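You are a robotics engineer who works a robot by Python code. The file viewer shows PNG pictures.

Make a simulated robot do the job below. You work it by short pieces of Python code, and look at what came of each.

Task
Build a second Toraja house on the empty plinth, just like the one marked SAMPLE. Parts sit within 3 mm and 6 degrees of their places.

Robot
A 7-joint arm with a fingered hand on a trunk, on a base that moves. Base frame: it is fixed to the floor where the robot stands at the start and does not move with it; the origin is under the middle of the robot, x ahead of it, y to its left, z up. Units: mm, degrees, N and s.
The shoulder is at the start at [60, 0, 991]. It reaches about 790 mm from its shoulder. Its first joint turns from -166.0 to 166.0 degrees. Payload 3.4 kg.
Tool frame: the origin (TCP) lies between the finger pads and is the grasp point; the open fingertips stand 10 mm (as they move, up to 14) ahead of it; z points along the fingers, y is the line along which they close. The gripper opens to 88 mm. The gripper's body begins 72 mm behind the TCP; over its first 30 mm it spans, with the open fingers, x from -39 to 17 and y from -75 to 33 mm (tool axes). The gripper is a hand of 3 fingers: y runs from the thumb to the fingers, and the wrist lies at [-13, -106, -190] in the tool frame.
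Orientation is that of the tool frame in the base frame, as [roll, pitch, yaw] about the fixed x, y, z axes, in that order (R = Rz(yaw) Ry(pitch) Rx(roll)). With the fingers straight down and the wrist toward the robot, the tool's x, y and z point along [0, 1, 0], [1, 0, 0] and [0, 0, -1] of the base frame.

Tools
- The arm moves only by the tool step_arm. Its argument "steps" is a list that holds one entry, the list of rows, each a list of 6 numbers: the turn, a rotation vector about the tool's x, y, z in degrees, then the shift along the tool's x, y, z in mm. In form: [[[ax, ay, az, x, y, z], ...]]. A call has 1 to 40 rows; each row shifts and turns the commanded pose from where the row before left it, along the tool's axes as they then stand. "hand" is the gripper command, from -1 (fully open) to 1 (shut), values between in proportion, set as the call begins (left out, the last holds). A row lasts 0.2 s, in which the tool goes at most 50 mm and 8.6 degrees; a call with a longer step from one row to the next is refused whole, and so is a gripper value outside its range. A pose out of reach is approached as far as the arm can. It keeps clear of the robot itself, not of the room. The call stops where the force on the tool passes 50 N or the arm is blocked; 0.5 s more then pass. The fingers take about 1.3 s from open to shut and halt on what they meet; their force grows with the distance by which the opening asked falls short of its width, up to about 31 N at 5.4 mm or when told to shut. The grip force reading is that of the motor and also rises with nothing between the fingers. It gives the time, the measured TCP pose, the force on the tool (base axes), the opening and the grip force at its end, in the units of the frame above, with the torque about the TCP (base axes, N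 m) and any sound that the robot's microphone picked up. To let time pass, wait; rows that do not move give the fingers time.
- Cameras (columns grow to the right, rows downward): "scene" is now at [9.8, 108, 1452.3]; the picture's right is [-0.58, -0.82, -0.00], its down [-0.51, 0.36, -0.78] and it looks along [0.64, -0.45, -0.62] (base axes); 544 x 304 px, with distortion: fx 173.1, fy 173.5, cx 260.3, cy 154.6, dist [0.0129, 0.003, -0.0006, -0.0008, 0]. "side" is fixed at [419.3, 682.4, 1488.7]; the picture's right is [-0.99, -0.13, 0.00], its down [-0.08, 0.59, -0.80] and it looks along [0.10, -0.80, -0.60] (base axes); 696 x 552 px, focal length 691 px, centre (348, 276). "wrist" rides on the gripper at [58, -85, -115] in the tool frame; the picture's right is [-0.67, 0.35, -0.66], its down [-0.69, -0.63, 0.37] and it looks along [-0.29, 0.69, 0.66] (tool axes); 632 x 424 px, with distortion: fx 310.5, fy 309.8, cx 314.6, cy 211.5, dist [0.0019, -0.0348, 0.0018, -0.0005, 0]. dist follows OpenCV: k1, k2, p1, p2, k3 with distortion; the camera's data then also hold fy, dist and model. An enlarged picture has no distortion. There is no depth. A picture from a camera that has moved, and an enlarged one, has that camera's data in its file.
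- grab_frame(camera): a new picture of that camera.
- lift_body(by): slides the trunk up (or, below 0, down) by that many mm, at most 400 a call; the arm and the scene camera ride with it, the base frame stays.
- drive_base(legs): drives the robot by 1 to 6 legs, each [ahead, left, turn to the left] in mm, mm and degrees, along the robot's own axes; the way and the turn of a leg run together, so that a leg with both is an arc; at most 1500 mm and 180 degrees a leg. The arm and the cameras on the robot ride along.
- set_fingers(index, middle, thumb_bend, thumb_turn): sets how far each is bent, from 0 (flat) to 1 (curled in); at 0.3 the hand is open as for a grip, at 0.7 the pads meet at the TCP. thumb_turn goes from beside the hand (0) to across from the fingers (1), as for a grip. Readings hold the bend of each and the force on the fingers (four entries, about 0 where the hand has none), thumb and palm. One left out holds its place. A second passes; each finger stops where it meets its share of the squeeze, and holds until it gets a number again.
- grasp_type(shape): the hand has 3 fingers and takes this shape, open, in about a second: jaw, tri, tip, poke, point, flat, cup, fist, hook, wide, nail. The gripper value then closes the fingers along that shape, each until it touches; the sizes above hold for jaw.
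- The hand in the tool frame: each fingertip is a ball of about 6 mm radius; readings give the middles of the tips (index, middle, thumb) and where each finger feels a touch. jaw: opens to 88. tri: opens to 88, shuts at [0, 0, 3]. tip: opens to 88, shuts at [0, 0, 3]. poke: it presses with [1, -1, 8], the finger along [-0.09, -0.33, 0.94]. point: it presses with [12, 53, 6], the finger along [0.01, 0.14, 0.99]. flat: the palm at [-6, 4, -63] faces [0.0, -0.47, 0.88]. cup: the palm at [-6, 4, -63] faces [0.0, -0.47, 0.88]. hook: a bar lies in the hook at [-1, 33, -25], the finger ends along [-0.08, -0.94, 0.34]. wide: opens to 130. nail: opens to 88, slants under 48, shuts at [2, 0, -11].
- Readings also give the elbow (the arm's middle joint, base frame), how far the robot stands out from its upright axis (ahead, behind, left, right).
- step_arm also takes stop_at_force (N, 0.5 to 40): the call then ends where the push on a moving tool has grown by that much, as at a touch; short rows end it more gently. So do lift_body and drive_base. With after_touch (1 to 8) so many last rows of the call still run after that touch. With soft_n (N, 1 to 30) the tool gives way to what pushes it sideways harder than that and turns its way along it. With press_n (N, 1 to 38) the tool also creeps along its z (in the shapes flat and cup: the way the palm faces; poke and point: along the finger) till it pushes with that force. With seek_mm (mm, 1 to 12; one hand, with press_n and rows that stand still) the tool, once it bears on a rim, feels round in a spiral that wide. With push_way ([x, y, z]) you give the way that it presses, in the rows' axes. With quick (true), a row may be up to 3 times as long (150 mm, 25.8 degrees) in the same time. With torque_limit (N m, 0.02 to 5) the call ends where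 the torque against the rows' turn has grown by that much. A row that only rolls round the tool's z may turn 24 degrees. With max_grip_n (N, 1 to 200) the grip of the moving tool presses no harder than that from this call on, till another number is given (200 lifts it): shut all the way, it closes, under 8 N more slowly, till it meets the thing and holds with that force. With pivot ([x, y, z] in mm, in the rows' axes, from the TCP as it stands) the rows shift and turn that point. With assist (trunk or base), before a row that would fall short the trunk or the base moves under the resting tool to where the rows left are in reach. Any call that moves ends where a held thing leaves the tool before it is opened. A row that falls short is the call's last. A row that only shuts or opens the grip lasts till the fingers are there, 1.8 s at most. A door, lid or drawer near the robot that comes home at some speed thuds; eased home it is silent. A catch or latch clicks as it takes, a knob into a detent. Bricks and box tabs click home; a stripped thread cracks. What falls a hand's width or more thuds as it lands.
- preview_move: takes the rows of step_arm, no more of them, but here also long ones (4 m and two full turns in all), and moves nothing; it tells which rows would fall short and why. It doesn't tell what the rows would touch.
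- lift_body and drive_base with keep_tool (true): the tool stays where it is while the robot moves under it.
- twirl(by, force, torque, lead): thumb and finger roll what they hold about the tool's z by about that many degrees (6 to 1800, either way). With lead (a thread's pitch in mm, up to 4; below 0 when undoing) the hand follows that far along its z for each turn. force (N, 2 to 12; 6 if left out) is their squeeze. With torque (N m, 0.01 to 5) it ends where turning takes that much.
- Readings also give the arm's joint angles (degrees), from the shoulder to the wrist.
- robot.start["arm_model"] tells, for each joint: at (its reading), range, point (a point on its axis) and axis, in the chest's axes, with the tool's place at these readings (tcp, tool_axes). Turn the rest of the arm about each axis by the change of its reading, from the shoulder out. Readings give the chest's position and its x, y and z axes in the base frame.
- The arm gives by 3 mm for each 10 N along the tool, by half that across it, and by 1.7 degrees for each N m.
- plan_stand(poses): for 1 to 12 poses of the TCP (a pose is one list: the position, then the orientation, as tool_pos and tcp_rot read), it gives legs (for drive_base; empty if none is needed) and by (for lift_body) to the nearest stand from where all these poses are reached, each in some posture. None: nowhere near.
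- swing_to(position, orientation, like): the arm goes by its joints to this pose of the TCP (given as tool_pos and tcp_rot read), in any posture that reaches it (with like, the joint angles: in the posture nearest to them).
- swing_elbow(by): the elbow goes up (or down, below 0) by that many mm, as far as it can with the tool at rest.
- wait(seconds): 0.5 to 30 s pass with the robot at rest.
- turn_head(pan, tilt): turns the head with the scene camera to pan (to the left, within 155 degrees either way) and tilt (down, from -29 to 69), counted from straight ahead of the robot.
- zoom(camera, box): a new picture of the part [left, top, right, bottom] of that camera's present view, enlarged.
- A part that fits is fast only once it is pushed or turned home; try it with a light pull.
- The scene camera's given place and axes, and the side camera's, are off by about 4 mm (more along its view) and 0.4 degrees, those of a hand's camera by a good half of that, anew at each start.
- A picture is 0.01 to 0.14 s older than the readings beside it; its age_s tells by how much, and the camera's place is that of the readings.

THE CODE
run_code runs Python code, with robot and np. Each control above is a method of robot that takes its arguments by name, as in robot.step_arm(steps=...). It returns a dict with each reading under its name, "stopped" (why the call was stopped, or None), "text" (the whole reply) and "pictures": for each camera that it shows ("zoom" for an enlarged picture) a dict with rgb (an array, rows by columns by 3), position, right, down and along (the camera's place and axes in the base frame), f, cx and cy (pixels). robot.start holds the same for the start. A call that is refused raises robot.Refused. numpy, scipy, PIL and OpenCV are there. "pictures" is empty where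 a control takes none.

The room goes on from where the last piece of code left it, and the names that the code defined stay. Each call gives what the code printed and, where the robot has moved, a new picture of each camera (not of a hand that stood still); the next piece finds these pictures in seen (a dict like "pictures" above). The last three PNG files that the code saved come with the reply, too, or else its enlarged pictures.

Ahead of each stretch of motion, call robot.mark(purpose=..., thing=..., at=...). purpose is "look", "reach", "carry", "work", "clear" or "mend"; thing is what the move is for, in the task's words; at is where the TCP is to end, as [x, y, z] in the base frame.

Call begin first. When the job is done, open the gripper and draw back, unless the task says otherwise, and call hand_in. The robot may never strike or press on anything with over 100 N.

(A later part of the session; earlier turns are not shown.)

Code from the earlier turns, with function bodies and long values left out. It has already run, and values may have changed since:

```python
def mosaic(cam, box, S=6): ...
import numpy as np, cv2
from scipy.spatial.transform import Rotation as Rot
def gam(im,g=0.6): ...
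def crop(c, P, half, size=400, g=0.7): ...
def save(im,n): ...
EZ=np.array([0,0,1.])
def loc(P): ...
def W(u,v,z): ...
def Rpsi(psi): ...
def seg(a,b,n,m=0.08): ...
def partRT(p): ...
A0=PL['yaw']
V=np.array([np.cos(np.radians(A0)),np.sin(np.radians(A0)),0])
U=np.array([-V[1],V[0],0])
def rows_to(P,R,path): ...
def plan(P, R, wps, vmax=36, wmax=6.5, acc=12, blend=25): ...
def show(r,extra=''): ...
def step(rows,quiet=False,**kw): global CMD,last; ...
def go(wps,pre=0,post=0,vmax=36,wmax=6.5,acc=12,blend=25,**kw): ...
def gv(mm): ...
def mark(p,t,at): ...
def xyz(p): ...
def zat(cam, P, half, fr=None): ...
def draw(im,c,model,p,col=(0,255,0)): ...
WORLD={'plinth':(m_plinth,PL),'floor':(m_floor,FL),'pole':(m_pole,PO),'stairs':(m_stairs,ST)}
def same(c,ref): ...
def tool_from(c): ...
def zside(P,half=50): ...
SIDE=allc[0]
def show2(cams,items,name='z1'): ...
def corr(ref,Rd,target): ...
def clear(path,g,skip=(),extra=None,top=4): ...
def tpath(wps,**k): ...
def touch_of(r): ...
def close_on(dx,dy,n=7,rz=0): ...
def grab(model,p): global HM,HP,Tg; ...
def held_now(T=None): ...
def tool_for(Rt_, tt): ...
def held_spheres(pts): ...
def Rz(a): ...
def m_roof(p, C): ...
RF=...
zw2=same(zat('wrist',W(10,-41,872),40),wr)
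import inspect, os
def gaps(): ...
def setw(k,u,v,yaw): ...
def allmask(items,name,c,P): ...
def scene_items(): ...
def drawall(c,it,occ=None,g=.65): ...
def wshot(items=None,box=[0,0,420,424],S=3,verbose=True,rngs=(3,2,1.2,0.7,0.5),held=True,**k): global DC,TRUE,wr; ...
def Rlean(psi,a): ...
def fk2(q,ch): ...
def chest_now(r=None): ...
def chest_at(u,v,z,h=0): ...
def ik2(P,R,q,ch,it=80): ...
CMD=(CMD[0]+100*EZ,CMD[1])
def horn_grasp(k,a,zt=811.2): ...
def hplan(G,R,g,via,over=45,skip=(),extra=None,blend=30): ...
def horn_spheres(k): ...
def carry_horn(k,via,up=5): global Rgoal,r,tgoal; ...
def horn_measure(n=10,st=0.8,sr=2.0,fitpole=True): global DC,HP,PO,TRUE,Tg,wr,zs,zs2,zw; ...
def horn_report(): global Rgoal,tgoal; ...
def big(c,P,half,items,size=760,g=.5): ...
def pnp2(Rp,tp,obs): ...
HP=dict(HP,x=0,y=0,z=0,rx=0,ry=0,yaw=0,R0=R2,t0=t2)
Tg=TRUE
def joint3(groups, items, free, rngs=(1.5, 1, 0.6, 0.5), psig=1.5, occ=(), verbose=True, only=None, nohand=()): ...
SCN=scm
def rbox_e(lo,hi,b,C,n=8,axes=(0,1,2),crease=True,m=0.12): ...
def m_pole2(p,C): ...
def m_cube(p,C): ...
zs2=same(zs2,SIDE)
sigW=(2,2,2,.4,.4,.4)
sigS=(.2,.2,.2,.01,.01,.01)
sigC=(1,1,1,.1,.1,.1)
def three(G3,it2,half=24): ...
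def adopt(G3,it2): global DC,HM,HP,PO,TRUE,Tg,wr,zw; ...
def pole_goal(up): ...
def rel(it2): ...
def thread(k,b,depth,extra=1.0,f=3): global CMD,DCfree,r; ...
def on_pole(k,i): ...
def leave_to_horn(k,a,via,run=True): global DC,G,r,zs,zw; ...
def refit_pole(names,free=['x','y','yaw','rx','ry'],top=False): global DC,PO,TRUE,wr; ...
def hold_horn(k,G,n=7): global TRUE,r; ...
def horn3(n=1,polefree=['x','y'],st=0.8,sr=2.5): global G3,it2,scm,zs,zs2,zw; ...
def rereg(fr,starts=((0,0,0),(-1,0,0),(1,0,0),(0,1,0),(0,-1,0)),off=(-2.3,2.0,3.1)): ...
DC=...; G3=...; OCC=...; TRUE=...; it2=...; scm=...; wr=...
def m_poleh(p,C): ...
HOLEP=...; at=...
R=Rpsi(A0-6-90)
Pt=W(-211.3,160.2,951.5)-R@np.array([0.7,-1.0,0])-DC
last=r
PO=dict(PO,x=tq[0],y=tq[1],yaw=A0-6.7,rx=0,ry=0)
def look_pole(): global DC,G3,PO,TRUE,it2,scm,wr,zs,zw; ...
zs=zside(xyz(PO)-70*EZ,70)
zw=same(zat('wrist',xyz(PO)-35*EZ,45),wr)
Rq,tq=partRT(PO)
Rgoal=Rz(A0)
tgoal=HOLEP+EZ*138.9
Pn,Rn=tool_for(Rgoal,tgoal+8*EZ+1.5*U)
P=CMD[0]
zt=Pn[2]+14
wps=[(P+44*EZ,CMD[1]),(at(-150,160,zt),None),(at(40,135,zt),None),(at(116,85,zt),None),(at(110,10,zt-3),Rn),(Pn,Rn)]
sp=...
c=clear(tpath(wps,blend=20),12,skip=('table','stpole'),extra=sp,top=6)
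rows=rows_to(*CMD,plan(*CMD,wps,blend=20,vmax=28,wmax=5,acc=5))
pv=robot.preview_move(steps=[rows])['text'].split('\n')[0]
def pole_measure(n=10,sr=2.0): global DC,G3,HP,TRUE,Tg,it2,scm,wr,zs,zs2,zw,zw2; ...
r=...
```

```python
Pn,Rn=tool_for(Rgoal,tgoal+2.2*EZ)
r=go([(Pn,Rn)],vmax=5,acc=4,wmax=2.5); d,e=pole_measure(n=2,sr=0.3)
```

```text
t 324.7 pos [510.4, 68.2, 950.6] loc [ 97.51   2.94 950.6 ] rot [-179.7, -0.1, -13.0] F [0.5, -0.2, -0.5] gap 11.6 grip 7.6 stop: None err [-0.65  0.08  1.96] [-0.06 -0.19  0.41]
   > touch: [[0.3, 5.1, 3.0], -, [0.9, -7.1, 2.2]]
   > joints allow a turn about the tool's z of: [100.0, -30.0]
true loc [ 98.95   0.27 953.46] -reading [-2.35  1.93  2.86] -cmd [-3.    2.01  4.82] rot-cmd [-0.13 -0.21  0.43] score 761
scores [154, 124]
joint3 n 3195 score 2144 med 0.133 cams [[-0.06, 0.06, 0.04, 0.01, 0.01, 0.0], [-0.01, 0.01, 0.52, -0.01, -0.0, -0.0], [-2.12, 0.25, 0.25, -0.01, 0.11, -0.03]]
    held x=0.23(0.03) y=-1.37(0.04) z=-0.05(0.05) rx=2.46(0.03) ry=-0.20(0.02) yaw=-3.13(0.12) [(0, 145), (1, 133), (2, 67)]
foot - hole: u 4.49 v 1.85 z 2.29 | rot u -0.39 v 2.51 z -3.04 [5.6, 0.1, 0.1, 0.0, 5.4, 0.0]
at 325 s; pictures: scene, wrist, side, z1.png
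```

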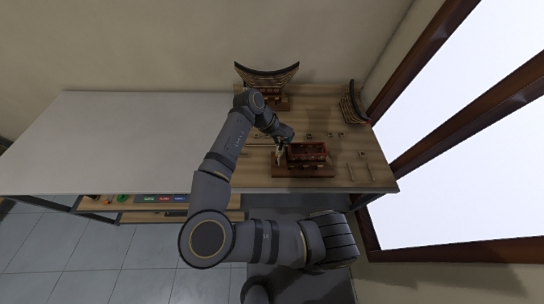

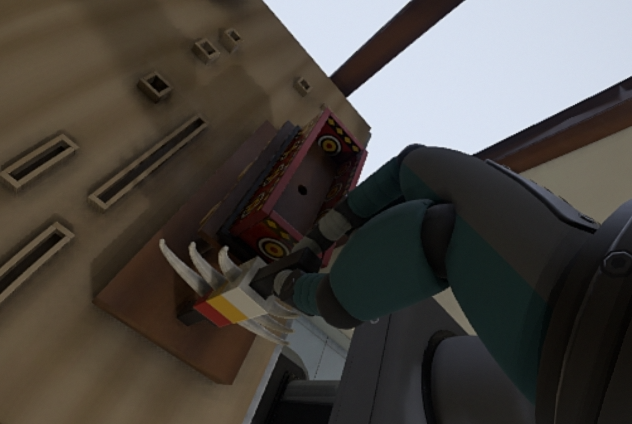

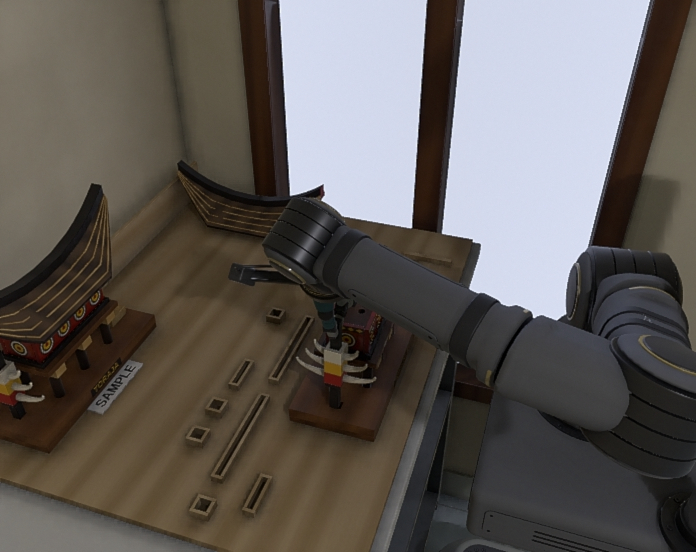

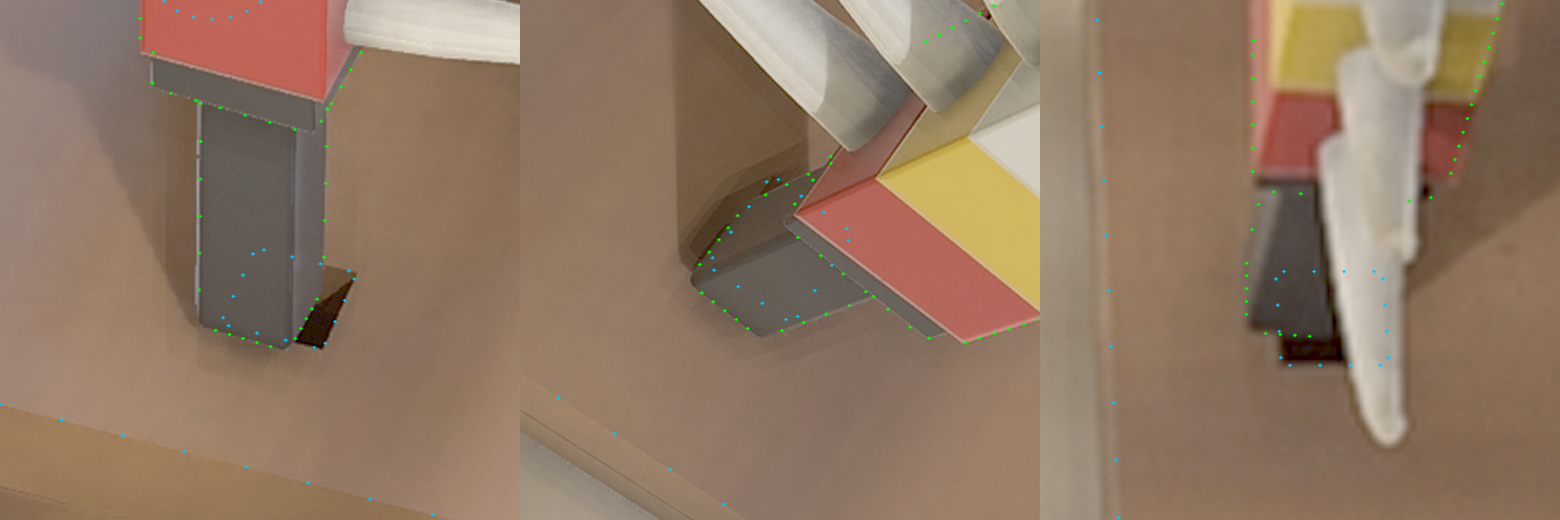

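```python
print(last['fingertips'],last['bend'])
Pn,Rn=tool_for(Rgoal,tgoal+2.2*EZ)
r=go([(Pn,Rn)],vmax=4,acc=3,wmax=1.5); print(r['fingertips'],r['bend']); d,e=pole_measure(n=6,sr=1.2)
```

```text
[[0.9, 8.7, 2.9], [-6.9, -2.1, -48.2], [0.8, -11.5, 1.5]] [0.67, 1.0, 0.64, 1.0]
t 325.9 pos [509.5, 71.1, 951.6] loc [100.18   1.5  951.6 ] rot [177.8, 0.3, -10.5] F [0.0, -1.3, -0.6] gap 9.8 grip 7.2 stop: None err [-1.06  1.7   2.86] [-0.03 -0.16 -0.12]
   > touch: [[0.7, 4.8, 2.2], -, [-0.1, -7.2, 1.9]]
   > joints allow a turn about the tool's z of: [100.0, -20.0]
[[0.9, 8.7, 2.9], [-6.9, -2.1, -48.2], [0.0, -11.1, 1.9]] [0.66, 1.0, 0.64, 1.0]
true loc [100.8   -0.43 953.91] -reading [-1.77  0.98  2.31] -cmd [-2.82  2.68  5.16] rot-cmd [-0.08 -0.26  0.03] score 731
scores [153, 152, 152, 151, 151, 143]
joint3 n 3094 score 2027 med 0.135 cams [[-0.06, 0.07, 0.05, 0.01, 0.01, 0.0], [-0.09, 0.04, 0.69, -0.01, 0.0, 0.0], [-2.13, -0.08, 0.11, -0.03, 0.11, -0.01]]
    held x=0.24(0.03) y=-0.42(0.05) z=4.44(0.06) rx=2.29(0.04) ry=1.94(0.02) yaw=-0.14(0.12) [(0, 123), (1, 119), (2, 65)]
foot - hole: u 5.41 v -0.74 z 7.15 | rot u 0.24 v 2.10 z 0.18 [5.1, 0.0, 0.0, 0.1, 5.1, 0.0]
at 326 s; pictures: scene, wrist, side, z1.png
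```

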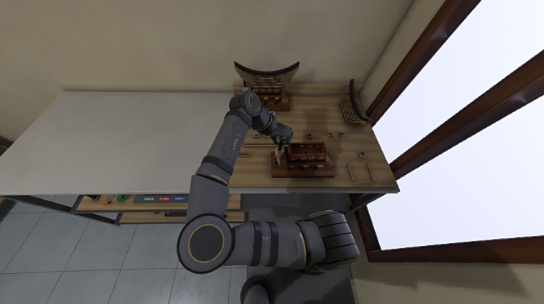

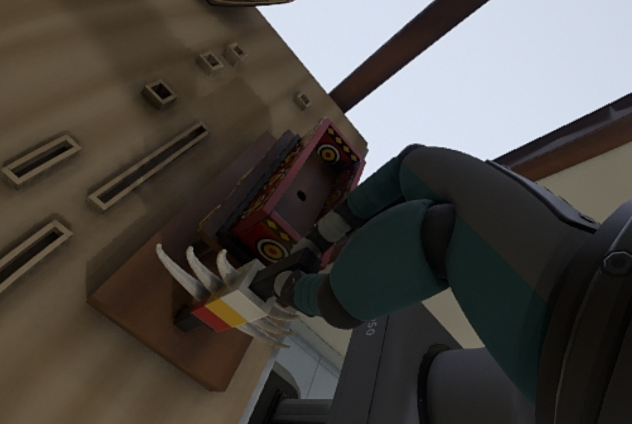

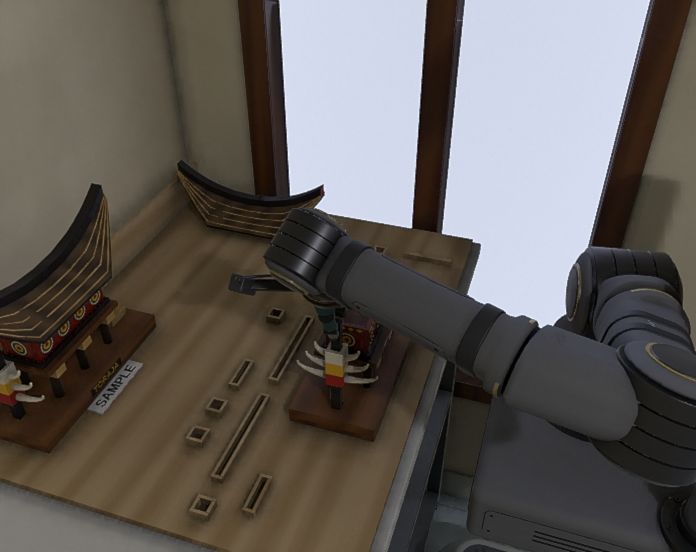

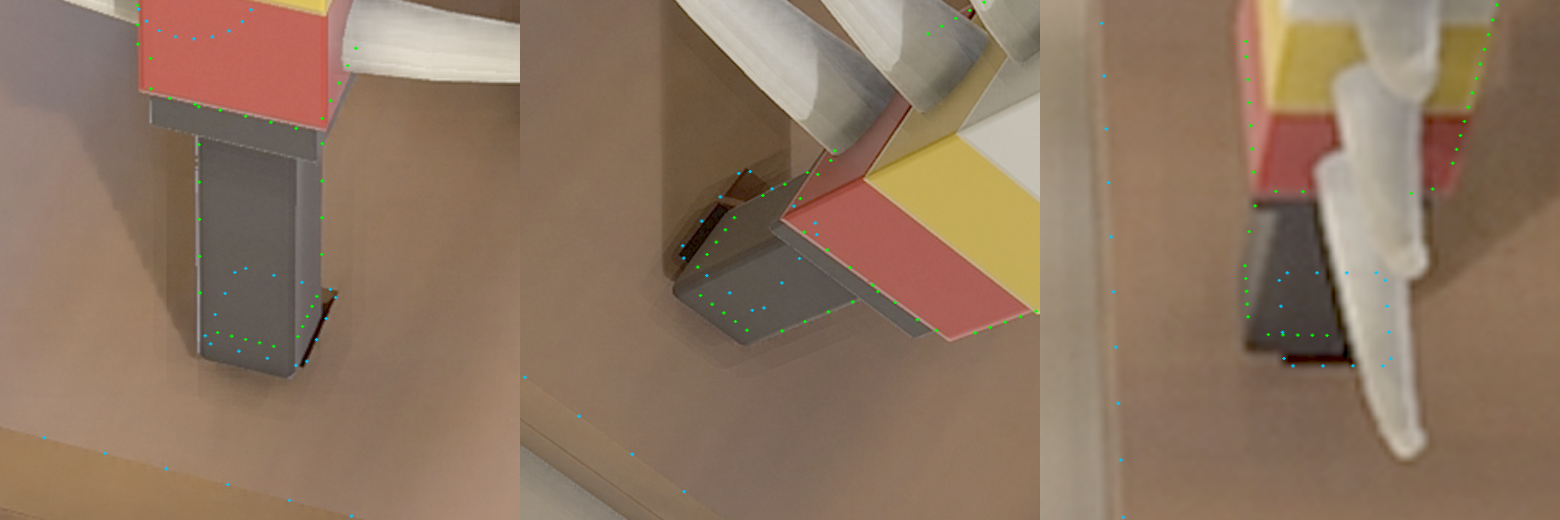

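```python
def pole_fit(n=6,sr=1.2,gz=None):
    global HP,Tg,zw,wr,TRUE,DC,G3,it2
    Rp,tp=held_now(); tp=tp+Rp[:,2]*((TRUE[0][2]+GZ)-tp[2]); rs_=np.random.RandomState(3); cand=[]; grip=tp-11*Rp[:,2]
    for i in range(n):
        Rd=Rot.from_rotvec(np.radians(rs_.randn(3)*sr*(i>0)*np.array([1,1,.7]))).as_matrix(); h=dict(HP,R0=Rd@Rp,t0=grip+Rd@(tp-grip),x=0,y=0,z=0,rx=0,ry=0,yaw=0,cubes=True)
        o=joint3([([wr,zw],(.01,)*3+(.001,)*3),([zs,zs2],(.01,)*3+(.001,)*3)],{'held':(m_poleh,h)},{'held':['x','y','rx','ry','yaw']},rngs=(3,2,1.2,0.7) if n>2 else (1.5,1,0.7),psig=2,verbose=False); cand.append((o[2],o[1]['held'][1]))
    cand.sort(key=lambda a:-a[0]); print('scores',[int(c[0]) for c in cand])
    it=scene_items(); it['held']=(m_poleh,cand[0][1])
    G3,it2,_=joint3([([wr,zw],sigW),([zs,zs2],sigS),([scm],(2,2,2,.2,.2,.2))],it,{'held':['x','y','z','rx','ry','yaw']},rngs=(1.0,0.7,0.5,0.4),occ=OCC,psig=1.5)
    wr,zw=G3[0]; TRUE=tool_from(wr); DC=TRUE[0]-CMD[0]; HP=it2['held'][1]; Tg=TRUE
    Rp,tp=partRT(HP); ft=tp-138.9*Rp[:,2]; d=ft-HOLEP; e=np.degrees(Rot.from_matrix(Rp@Rz(A0).T).as_rotvec())
    print('foot - hole: u %.2f v %.2f z %.2f | rot u %.2f v %.2f z %.2f'%(d@U,d@V,d[2],e@U,e@V,e[2]),last['finger forces'],'axis in tool',(TRUE[1].T@Rp[:,2]).round(3))
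    save(np.hstack([big(c,ft+8*EZ,30,[it2['held'],WORLD['plinth']],size=520)[1] for c in (G3[1][0],G3[0][1],G3[2][0])]),'z1'); return d,e
def pole_measure(n=6,sr=1.2):
    global zs,zw,scm,zs2
    wshot(verbose=False); Rp,tp=held_now(); ft=tp-125*Rp[:,2]
    zs=zside(ft+10*EZ,45); zs2=zside(tp-55*EZ,50); zw=same(zat('wrist',ft+15*EZ,40),wr); scm=same(zat('scene',ft+30*EZ,60),SCN)
    return pole_fit(n,sr)
GZ=821.26+2.29+138.9-953.46; print(GZ)
d,e=pole_fit()
```

```text
8.989999999999895
scores [181, 179, 178, 178, 178, 177]
joint3 n 3135 score 2074 med 0.133 cams [[-0.05, 0.03, -0.0, 0.0, 0.01, 0.0], [-0.07, 0.02, 0.73, -0.01, 0.0, 0.0], [-2.11, -0.08, 0.12, -0.03, 0.11, -0.01]]
    held x=-0.44(0.03) y=0.11(0.04) z=-0.52(0.05) rx=-0.69(0.03) ry=-2.24(0.02) yaw=0.41(0.12) [(0, 144), (1, 134), (2, 67)]
foot - hole: u 5.50 v -0.72 z 2.25 | rot u 0.20 v 2.07 z 0.54 [5.1, 0.0, 0.0, 0.1, 5.1, 0.0] axis in tool [-0.    0.07 -1.  ]
at 326 s; pictures: z1.png
```

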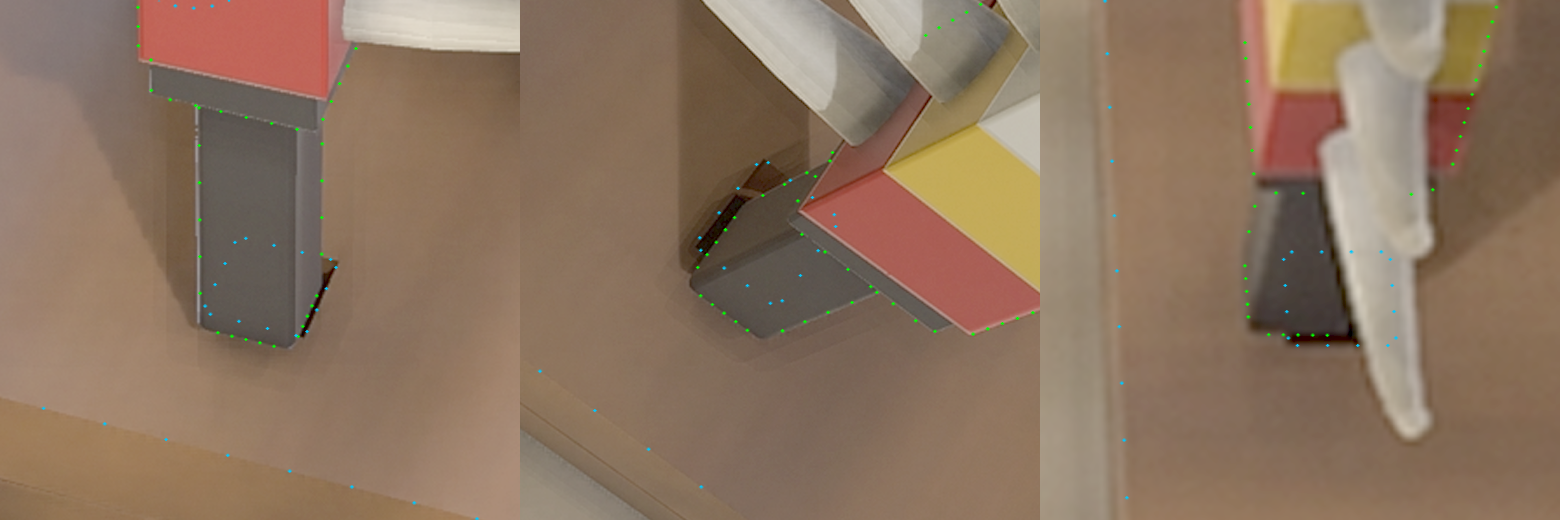

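```python
r=go([(CMD[0]-np.r_[d[:2],0.6],CMD[1])],vmax=3.5,acc=2.5); print(r['fingertips'],r['bend']); d,e=pole_measure(n=4,sr=0.8)
```

```text
t 327.0 pos [508.3, 65.7, 950.0] loc [ 94.65   1.37 950.  ] rot [177.7, 0.4, -10.3] F [-0.5, -0.3, -0.8] gap 9.8 grip 7.5 stop: None err [-1.89  1.83  1.86] [-0.11 -0.04  0.08]
   > touch: [[1.0, 4.7, 2.7], -, [0.4, -7.8, 2.3]]
   > joints allow a turn about the tool's z of: [110.0, -20.0]
[[0.9, 8.7, 2.9], [-6.9, -2.1, -48.2], [0.0, -11.1, 1.9]] [0.66, 1.0, 0.64, 1.0]
true loc [ 95.1    0.66 953.24] -reading [-0.61  0.58  3.24] -cmd [-2.5   2.41  5.09] rot-cmd [-0.15 -0.26  0.15] score 717
scores [186, 185, 185, 184]
joint3 n 3112 score 2102 med 0.128 cams [[-0.05, 0.04, 0.02, 0.01, 0.01, 0.01], [-0.13, 0.07, 0.58, -0.0, 0.0, 0.01], [-2.31, 0.26, 0.12, -0.0, 0.13, -0.02]]
    held x=0.13(0.03) y=-0.33(0.04) z=-0.54(0.05) rx=1.50(0.03) ry=0.54(0.02) yaw=-0.06(0.12) [(0, 137), (1, 131), (2, 66)]
foot - hole: u -0.23 v 0.35 z 1.63 | rot u 0.23 v 2.09 z 0.40 [5.1, 0.0, 0.0, 0.1, 5.0, 0.1] axis in tool [ 0.    0.08 -1.  ]
at 327 s; pictures: scene, wrist, side, z1.png
```

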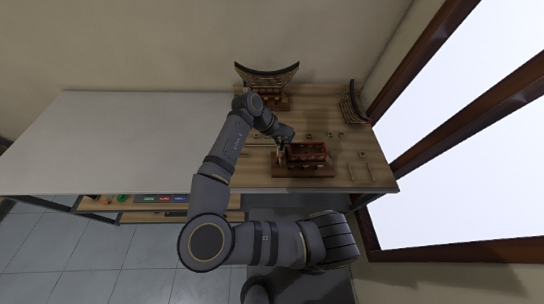

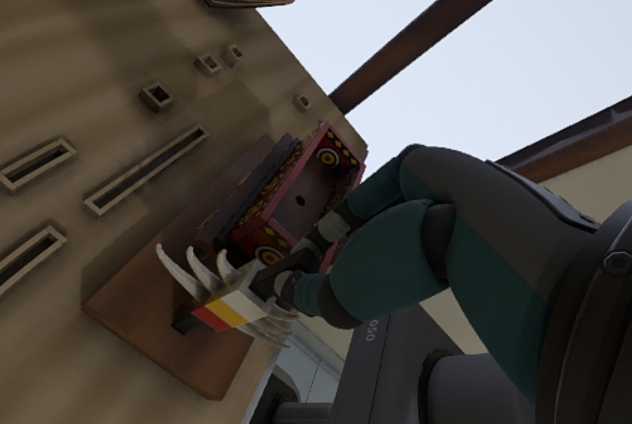

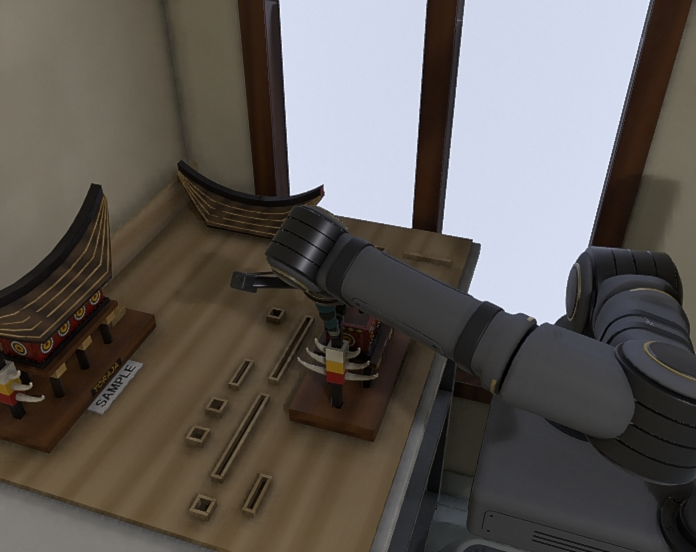

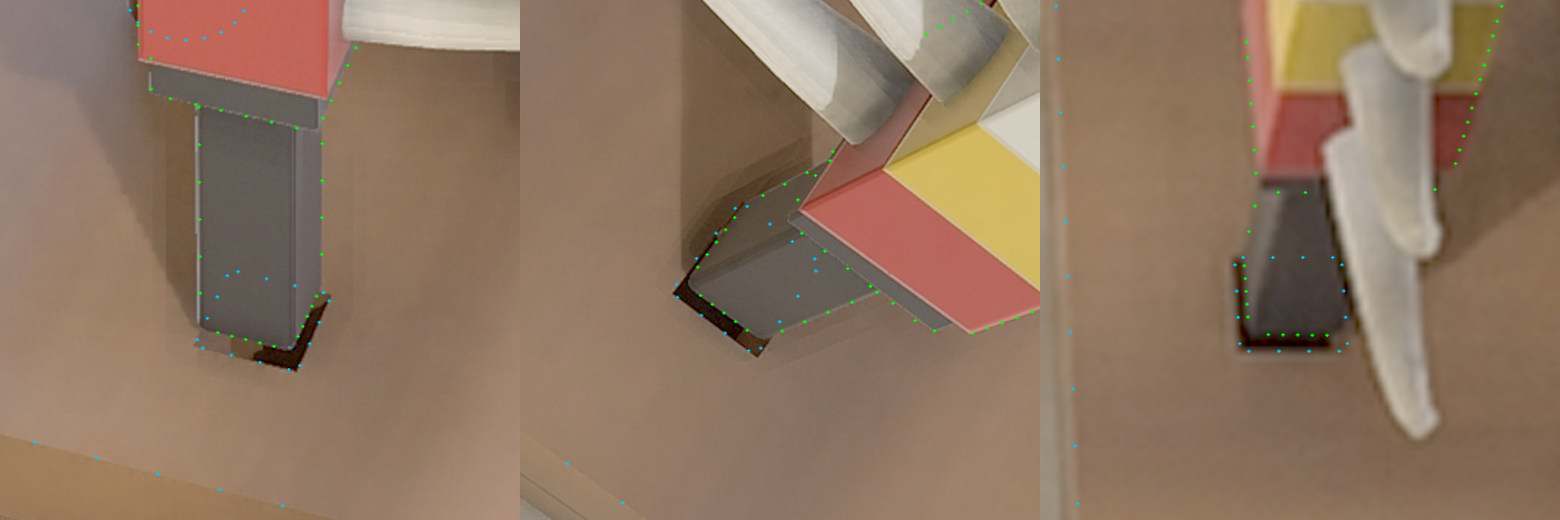

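```python
DCfree=DC.copy(); Rp,tp=partRT(HP); ft=tp-138.9*Rp[:,2]; path=[]
Rfull=Rot.from_matrix(Rz(A0)@Rp.T).as_rotvec(); sh=-np.r_[d[:2],0]*0.8
for dz,fr_ in ((0.6,0),(1.6,0),(2.6,0),(3.8,0),(5.5,0.1),(8,0.4),(10.5,0.75),(13,1),(14.5,1),(15.5,1),(16.6,1)):
    path.append(corr(ft,Rot.from_rotvec(Rfull*fr_).as_matrix(),ft+sh-dz*EZ))
z0=last['tool_pos'][2]; e0=np.array(last['tool_pos'])-CMD[0]
mark('carry','pole',path[-1][0]); r=step(rows_to(*CMD,path),stop_at_force=2.5)
if r['stopped']:
    import re; k=int(re.search(r'row (\d+)',r['stopped']).group(1)); CMD=(np.array(r['tool_pos'])-e0,path[min(k,len(path))-1][1])
print('down',z0-r['tool_pos'][2])
HP=dict(HP,hid=14,bot=False); d,e=pole_measure(n=4,sr=0.8)
```

```text
t 330.5 pos [509.7, 70.6, 935.8] loc [ 99.73   1.79 935.8 ] rot [175.9, 0.1, -10.4] F [0.6, 0.1, 1.5] gap 9.8 grip 7.2 stop: stopped in row 11: the force on the tool changed by as much as was asked; the commanded pose now lies on the row's line, as far along as the tool got err [-0.64  1.73  4.12] [ 0.16 -0.19  0.4 ]
   > touch: [[0.9, 4.9, 2.8], -, [0.8, -7.0, 1.5]]
   > joints allow a turn about the tool's z of: [110.0, -20.0]
   > stopped in row 11: the force on the tool changed by as much as was asked; the commanded pose now lies on the row's line, as far along as the tool got
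down 14.200000000000045
true loc [ 99.71  -0.14 937.54] -reading [-1.9   0.36  1.74] -cmd [-3.78  2.19  3.59] rot-cmd [-0.12 -0.14  0.47] score 716
scores [155, 155, 155, 154]
joint3 n 2774 score 1845 med 0.136 cams [[0.01, -0.03, 0.01, -0.0, -0.0, -0.0], [-0.0, 0.05, 0.33, 0.0, -0.01, 0.0], [-2.26, 0.3, 0.29, -0.01, 0.12, -0.01]]
    held x=0.44(0.03) y=0.61(0.05) z=0.03(0.07) rx=-0.08(0.04) ry=0.11(0.02) yaw=2.25(0.12) [(0, 113), (1, 116), (2, 55)]
foot - hole: u 0.07 v -0.04 z -13.60 | rot u 0.24 v -0.06 z 2.56 [5.5, 0.0, 0.0, 0.0, 5.6, 0.0] axis in tool [ 0.    0.07 -1.  ]
at 330 s; pictures: scene, wrist, side, z1.png
```

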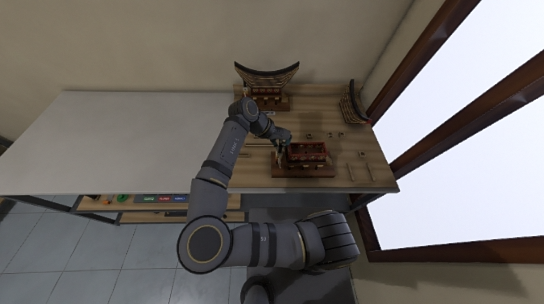

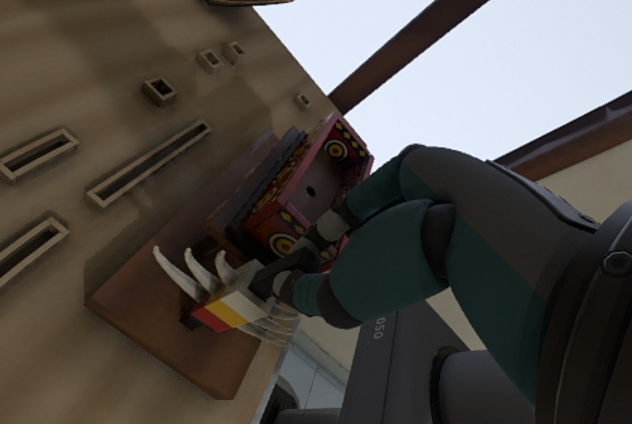

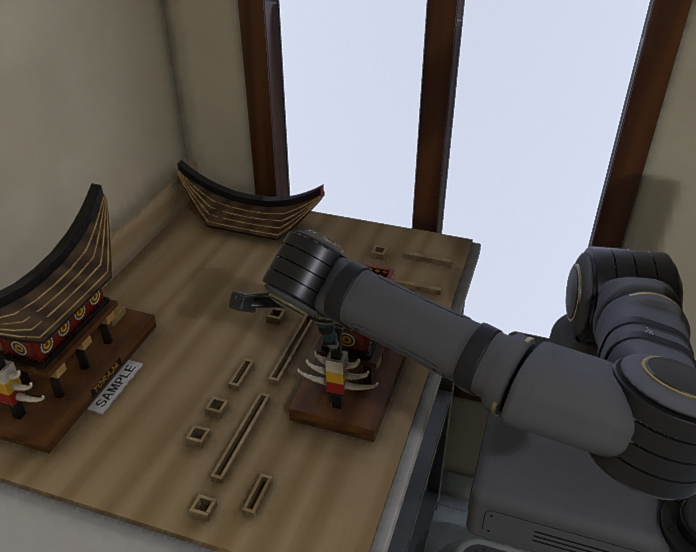

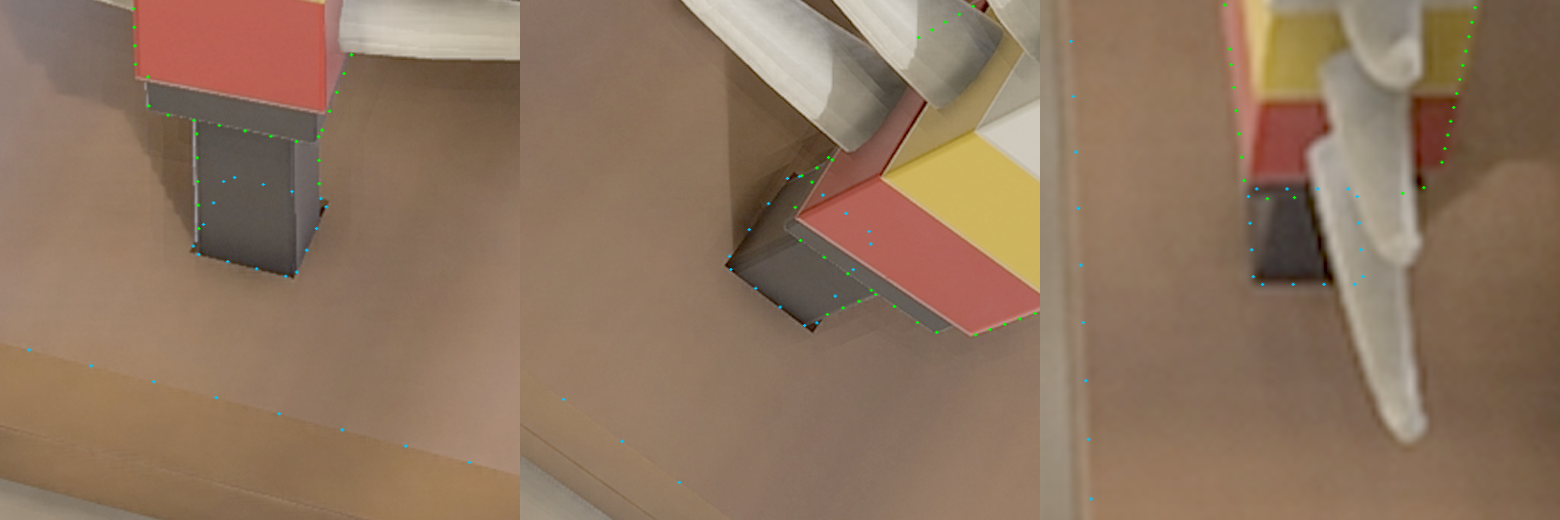

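```python
def set_pole_from_held():
    global PO
    Rp,tp=partRT(HP); PO={k:v for k,v in HP.items() if k not in('R0','t0','cubes')}; PO.update(x=tp[0],y=tp[1],z=tp[2],rx=0,ry=0,yaw=np.degrees(np.arctan2(Rp[1,0],Rp[0,0])),hid=14.5,bot=False); WORLD['pole']=(m_pole2,PO)
    for i,k in enumerate(('red','yellow','white')): on_pole(k,i); WORLD[k][1]['z']=tp[2]-934.69+(858.9,877.0,895.0)[i]
def horn_yaws():
    global G3,it2,PO
    zs=zside(xyz(PO)-75*EZ,50); zw=same(zat('wrist',xyz(PO)-55*EZ,42),wr); scm=same(zat('scene',xyz(PO)-70*EZ,60),SCN)
    fr={'pole':['x','y','yaw'],'red':['x','y','z','yaw'],'yellow':['x','y','z','yaw'],'white':['x','y','z','yaw']}
    G3,it2,_=joint3([([wr,zw],sigW),([zs],sigS),([scm],(2,2,2,.2,.2,.2))],scene_items(),fr,rngs=(1.5,1.0,0.7,0.5),occ=OCC,psig=2.0,verbose=False)
    for k in fr: WORLD[k]=it2[k]; print(k,loc(xyz(it2[k][1])),'yaw %.2f'%(it2[k][1]['yaw']-A0))
    PO=it2['pole'][1]
    save(np.hstack([drawall(crop(c_,xyz(PO)-65*EZ,h_,520,1.0),it2,occ=OCC,g=.55) for c_,h_ in ((G3[1][0],55),(G3[0][0],50),(G3[2][0],55))]),'z1')
set_pole_from_held(); horn_yaws()
```

```text
pole [101.72   0.74 946.55] yaw 3.85
red [101.48   0.1  870.99] yaw 3.55
yellow [101.71   0.09 888.87] yaw 3.29
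white [101.93   0.15 907.03] yaw 2.55
at 330 s; pictures: z1.png
```

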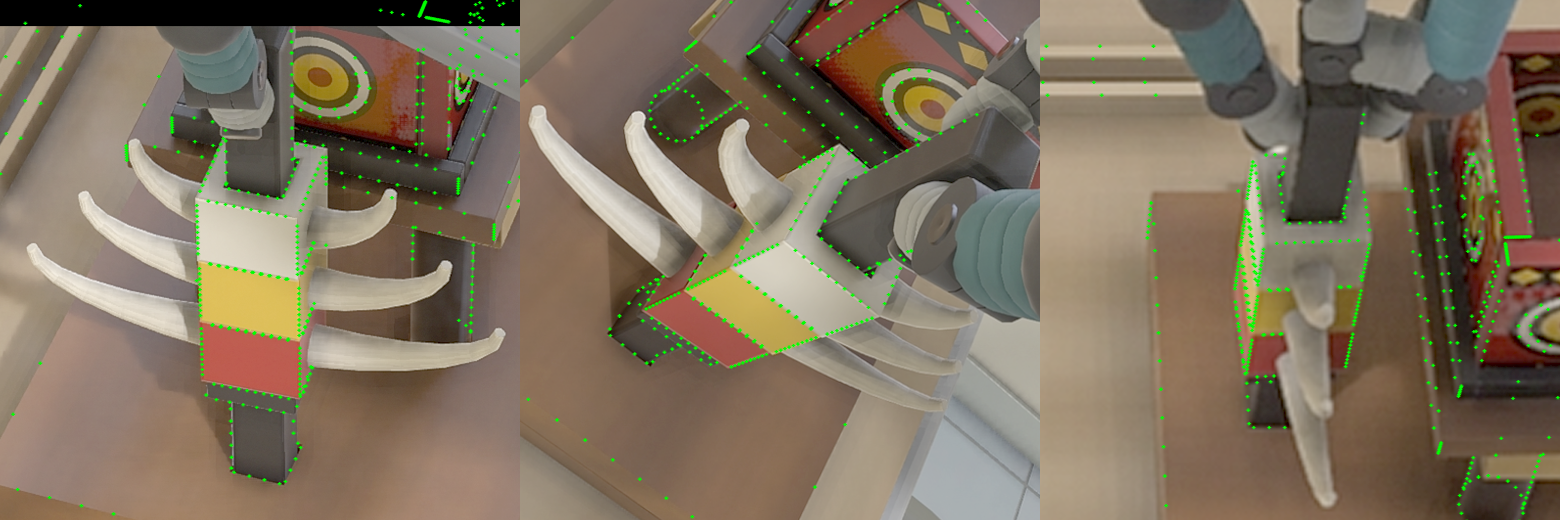

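```python
Pn,Rn=corr(xyz(PO)-10*EZ,Rz(-3.6),xyz(PO)-10*EZ+0.3*EZ)
mark('work','pole',Pn); r=go([(Pn,Rn)],wmax=2,vmax=5,acc=4)
for k in ('pole','red','yellow','white'): WORLD[k][1]['yaw']-=3.0
wshot(verbose=False); horn_yaws()
```

```text
t 331.3 pos [508.8, 70.0, 935.8] loc [ 98.97   1.02 935.8 ] rot [175.7, 0.1, -13.7] F [0.7, 0.0, 1.0] gap 9.8 grip 7.3 stop: None err [-2.68  1.15  1.56] [-0.05 -0.15  0.7 ]
   > touch: [[0.7, 4.8, 2.4], -, [1.6, -6.8, 2.7]]
   > joints allow a turn about the tool's z of: [100.0, -30.0]
true loc [ 99.29  -0.46 937.62] -reading [-1.39  0.6   1.82] -cmd [-4.07  1.75  3.38] rot-cmd [-0.28 -0.2   0.77] score 865
pole [101.46   0.63 946.55] yaw 3.03
red [101.29   0.12 871.1 ] yaw 0.47
yellow [101.5   -0.02 889.08] yaw -0.17
white [101.58  -0.1  907.27] yaw -1.36
at 331 s; pictures: scene, wrist, side, z1.png
```

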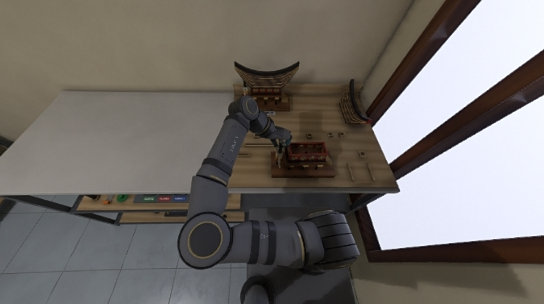

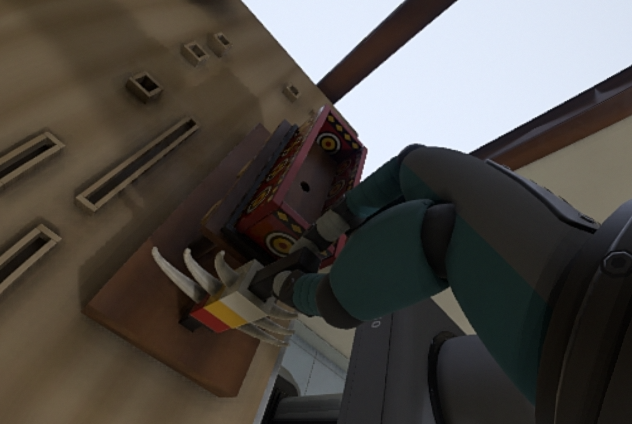

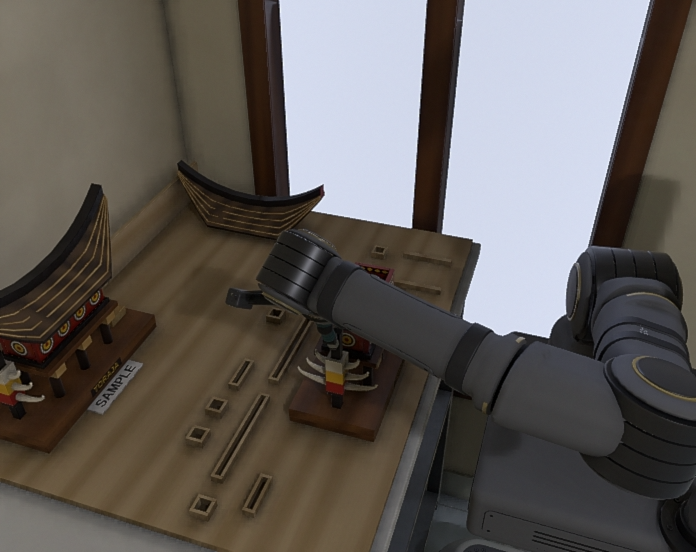

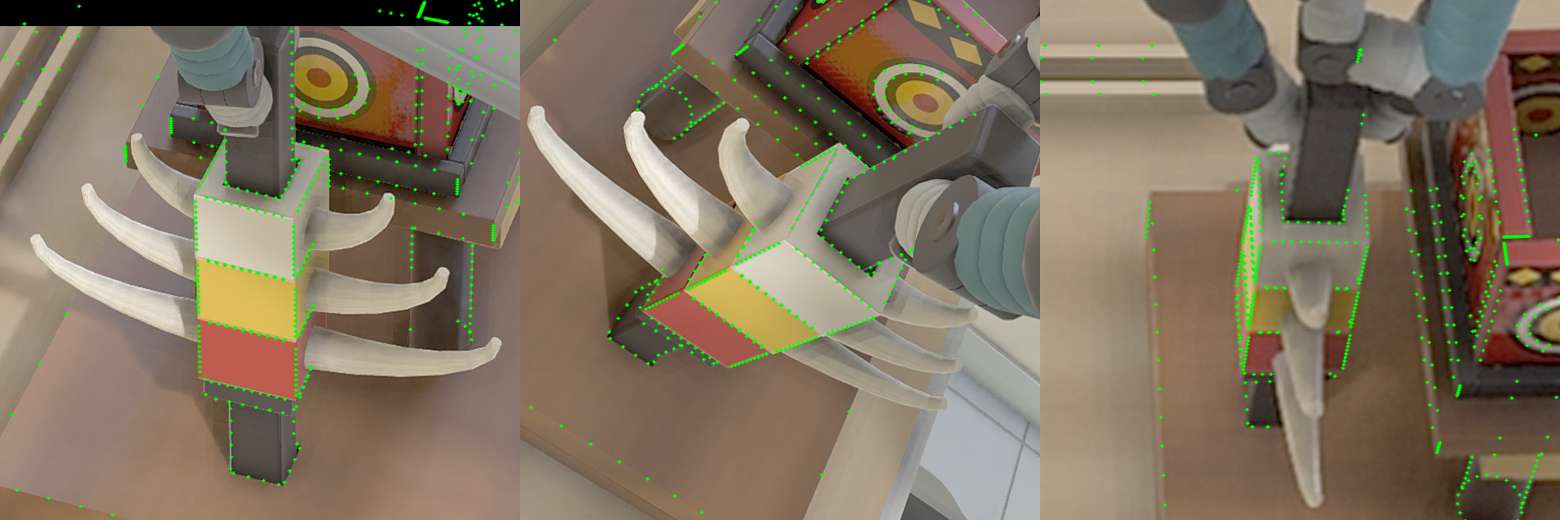

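```python
RF0=dict(RF); RF.update(l1=139,w1=90,l2=277,wr=14.8,zr=52,sag=47.5,hr=12.5,z=803); c_=W(-297,303.5,0); RF.update(x=c_[0],y=c_[1])
rs1=same(mosaic('side',[165,140,340,255],6),SIDE); rc1=same(zat('scene',xyz(RF)+45*EZ,130),SCN)
im1=draw(gam(rs1['rgb'],.5),rs1,m_roof,RF); c2,im2=big(rc1,xyz(RF)+50*EZ,150,[(m_roof,RF)],size=690)
save(im1,'z1'); save(im2,'z2'); print(RF)
print(sorted(os.listdir('pics'))[-12:])
```

```text
{'x': np.float64(728.2299330380979), 'y': np.float64(-377.3614351833272), 'z': 803, 'yaw': -11.84400387860577, 'l1': 139, 'w1': 90, 'l2': 277, 'wr': 14.8, 'zr': 52, 'sag': 47.5, 'hr': 12.5, 'w2': 18.479722817102072, 'z2': 75.95509328204986}
['994_zoom.json', '994_zoom.png', '995_zoom.json', '995_zoom.png', '996_zoom.json', '996_zoom.png', '997_zoom.json', '997_zoom.png', '998_zoom.json', '998_zoom.png', '999_zoom.json', '999_zoom.png']
at 331 s; pictures: z1.png, z2.png
```

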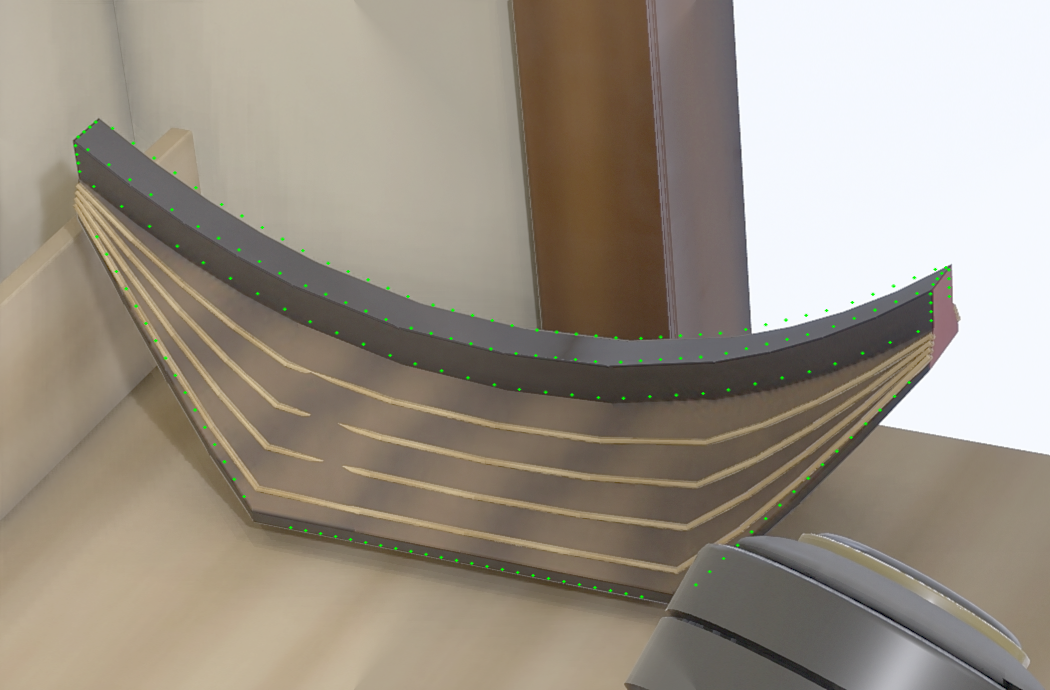

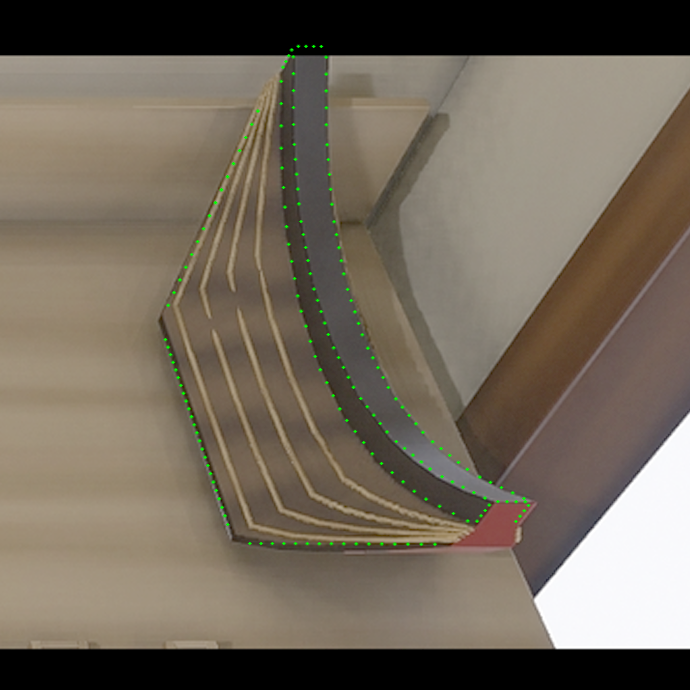

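```python
def m_roof2(p,C):
    l1,w1,l2,wr=p['l2']/4,p['w1']/2,p['l2']/2,p['wr']/2; E=[]; xs=np.linspace(-l2,l2,9); hs=[p['a4'],p['a3'],p['a2'],p['a1'],0]; zt=p['zr']+np.array(hs+hs[3::-1]); sd=p.get('sides')
    for s in (-1,1):
        vis=s*C[1]>wr+25
        for i in range(8):
            E.append(seg((xs[i],s*wr,zt[i]),(xs[i+1],s*wr,zt[i+1]),6,.12))
        for e in (-1,1):
            if vis or e*C[0]>l2: E.append(seg((e*l2,s*wr,zt[0]),(e*l2,s*wr,zt[0]-10),5,.15))
        if s*C[1]>w1-10:
            E.append(seg((-l1,s*w1,0),(l1,s*w1,0),30,.04))
            for e in (-1,1): E.append(seg((e*l1,s*w1,0),(e*l2,s*p['w2']/2,p['z2']),20,.05))
    for e in (-1,1): E.append(seg((e*l2,-wr,zt[0]),(e*l2,wr,zt[0]),8,.12))
    return E,[]
R2=dict(x=RF['x'],y=RF['y'],z=802.3,yaw=RF['yaw'],rx=0,ry=0,l2=277,w1=92,wr=14.8,zr=52.3,a1=1.8,a2=9.7,a3=24.7,a4=47.8,w2=18,z2=76)
rc1=same(mosaic('scene',[325,68,385,135],6),SCN)
it=scene_items(); it['roof']=(m_roof2,R2)
G_,i2,_=joint3([([rs1],sigS),([rc1,same(zat('scene',W(-120,130,820),130),SCN)],sigC)],it,{'roof':['x','y','z','yaw','l2','w1','wr','zr','a1','a2','a3','a4','w2','z2']},rngs=(2,1.5,1.0,0.7,0.5),occ=OCC,psig=2.0)
R2=i2['roof'][1]; print(loc(xyz(R2)),R2['yaw']-A0)
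save(draw(gam(rs1['rgb'],.5),G_[0][0],m_roof2,R2),'z1'); save(big(G_[1][0],xyz(R2)+50*EZ,160,[(m_roof2,R2)],size=800)[1],'z2')
```

```text
joint3 n 1641 score 1112 med 0.118 cams [[-0.02, -0.16, 0.02, 0.01, -0.0, 0.01], [-1.58, 0.92, -0.59, 0.04, 0.04, 0.01]]
    roof x=728.44(0.36) y=-378.64(0.40) z=799.58(0.42) yaw=-11.97(0.02) l2=279.03(0.17) w1=89.56(0.19) wr=15.24(0.04) zr=54.98(0.10) a1=2.38(0.09) a2=10.23(0.07) a3=24.76(0.08) a4=47.52(0.08) w2=25.03(0.21) z2=81.51(0.14) [(0, 175), (1, 288)]
[-298.22  303.95  799.58] -0.7262632387036039
at 331 s; pictures: z1.png, z2.png
```

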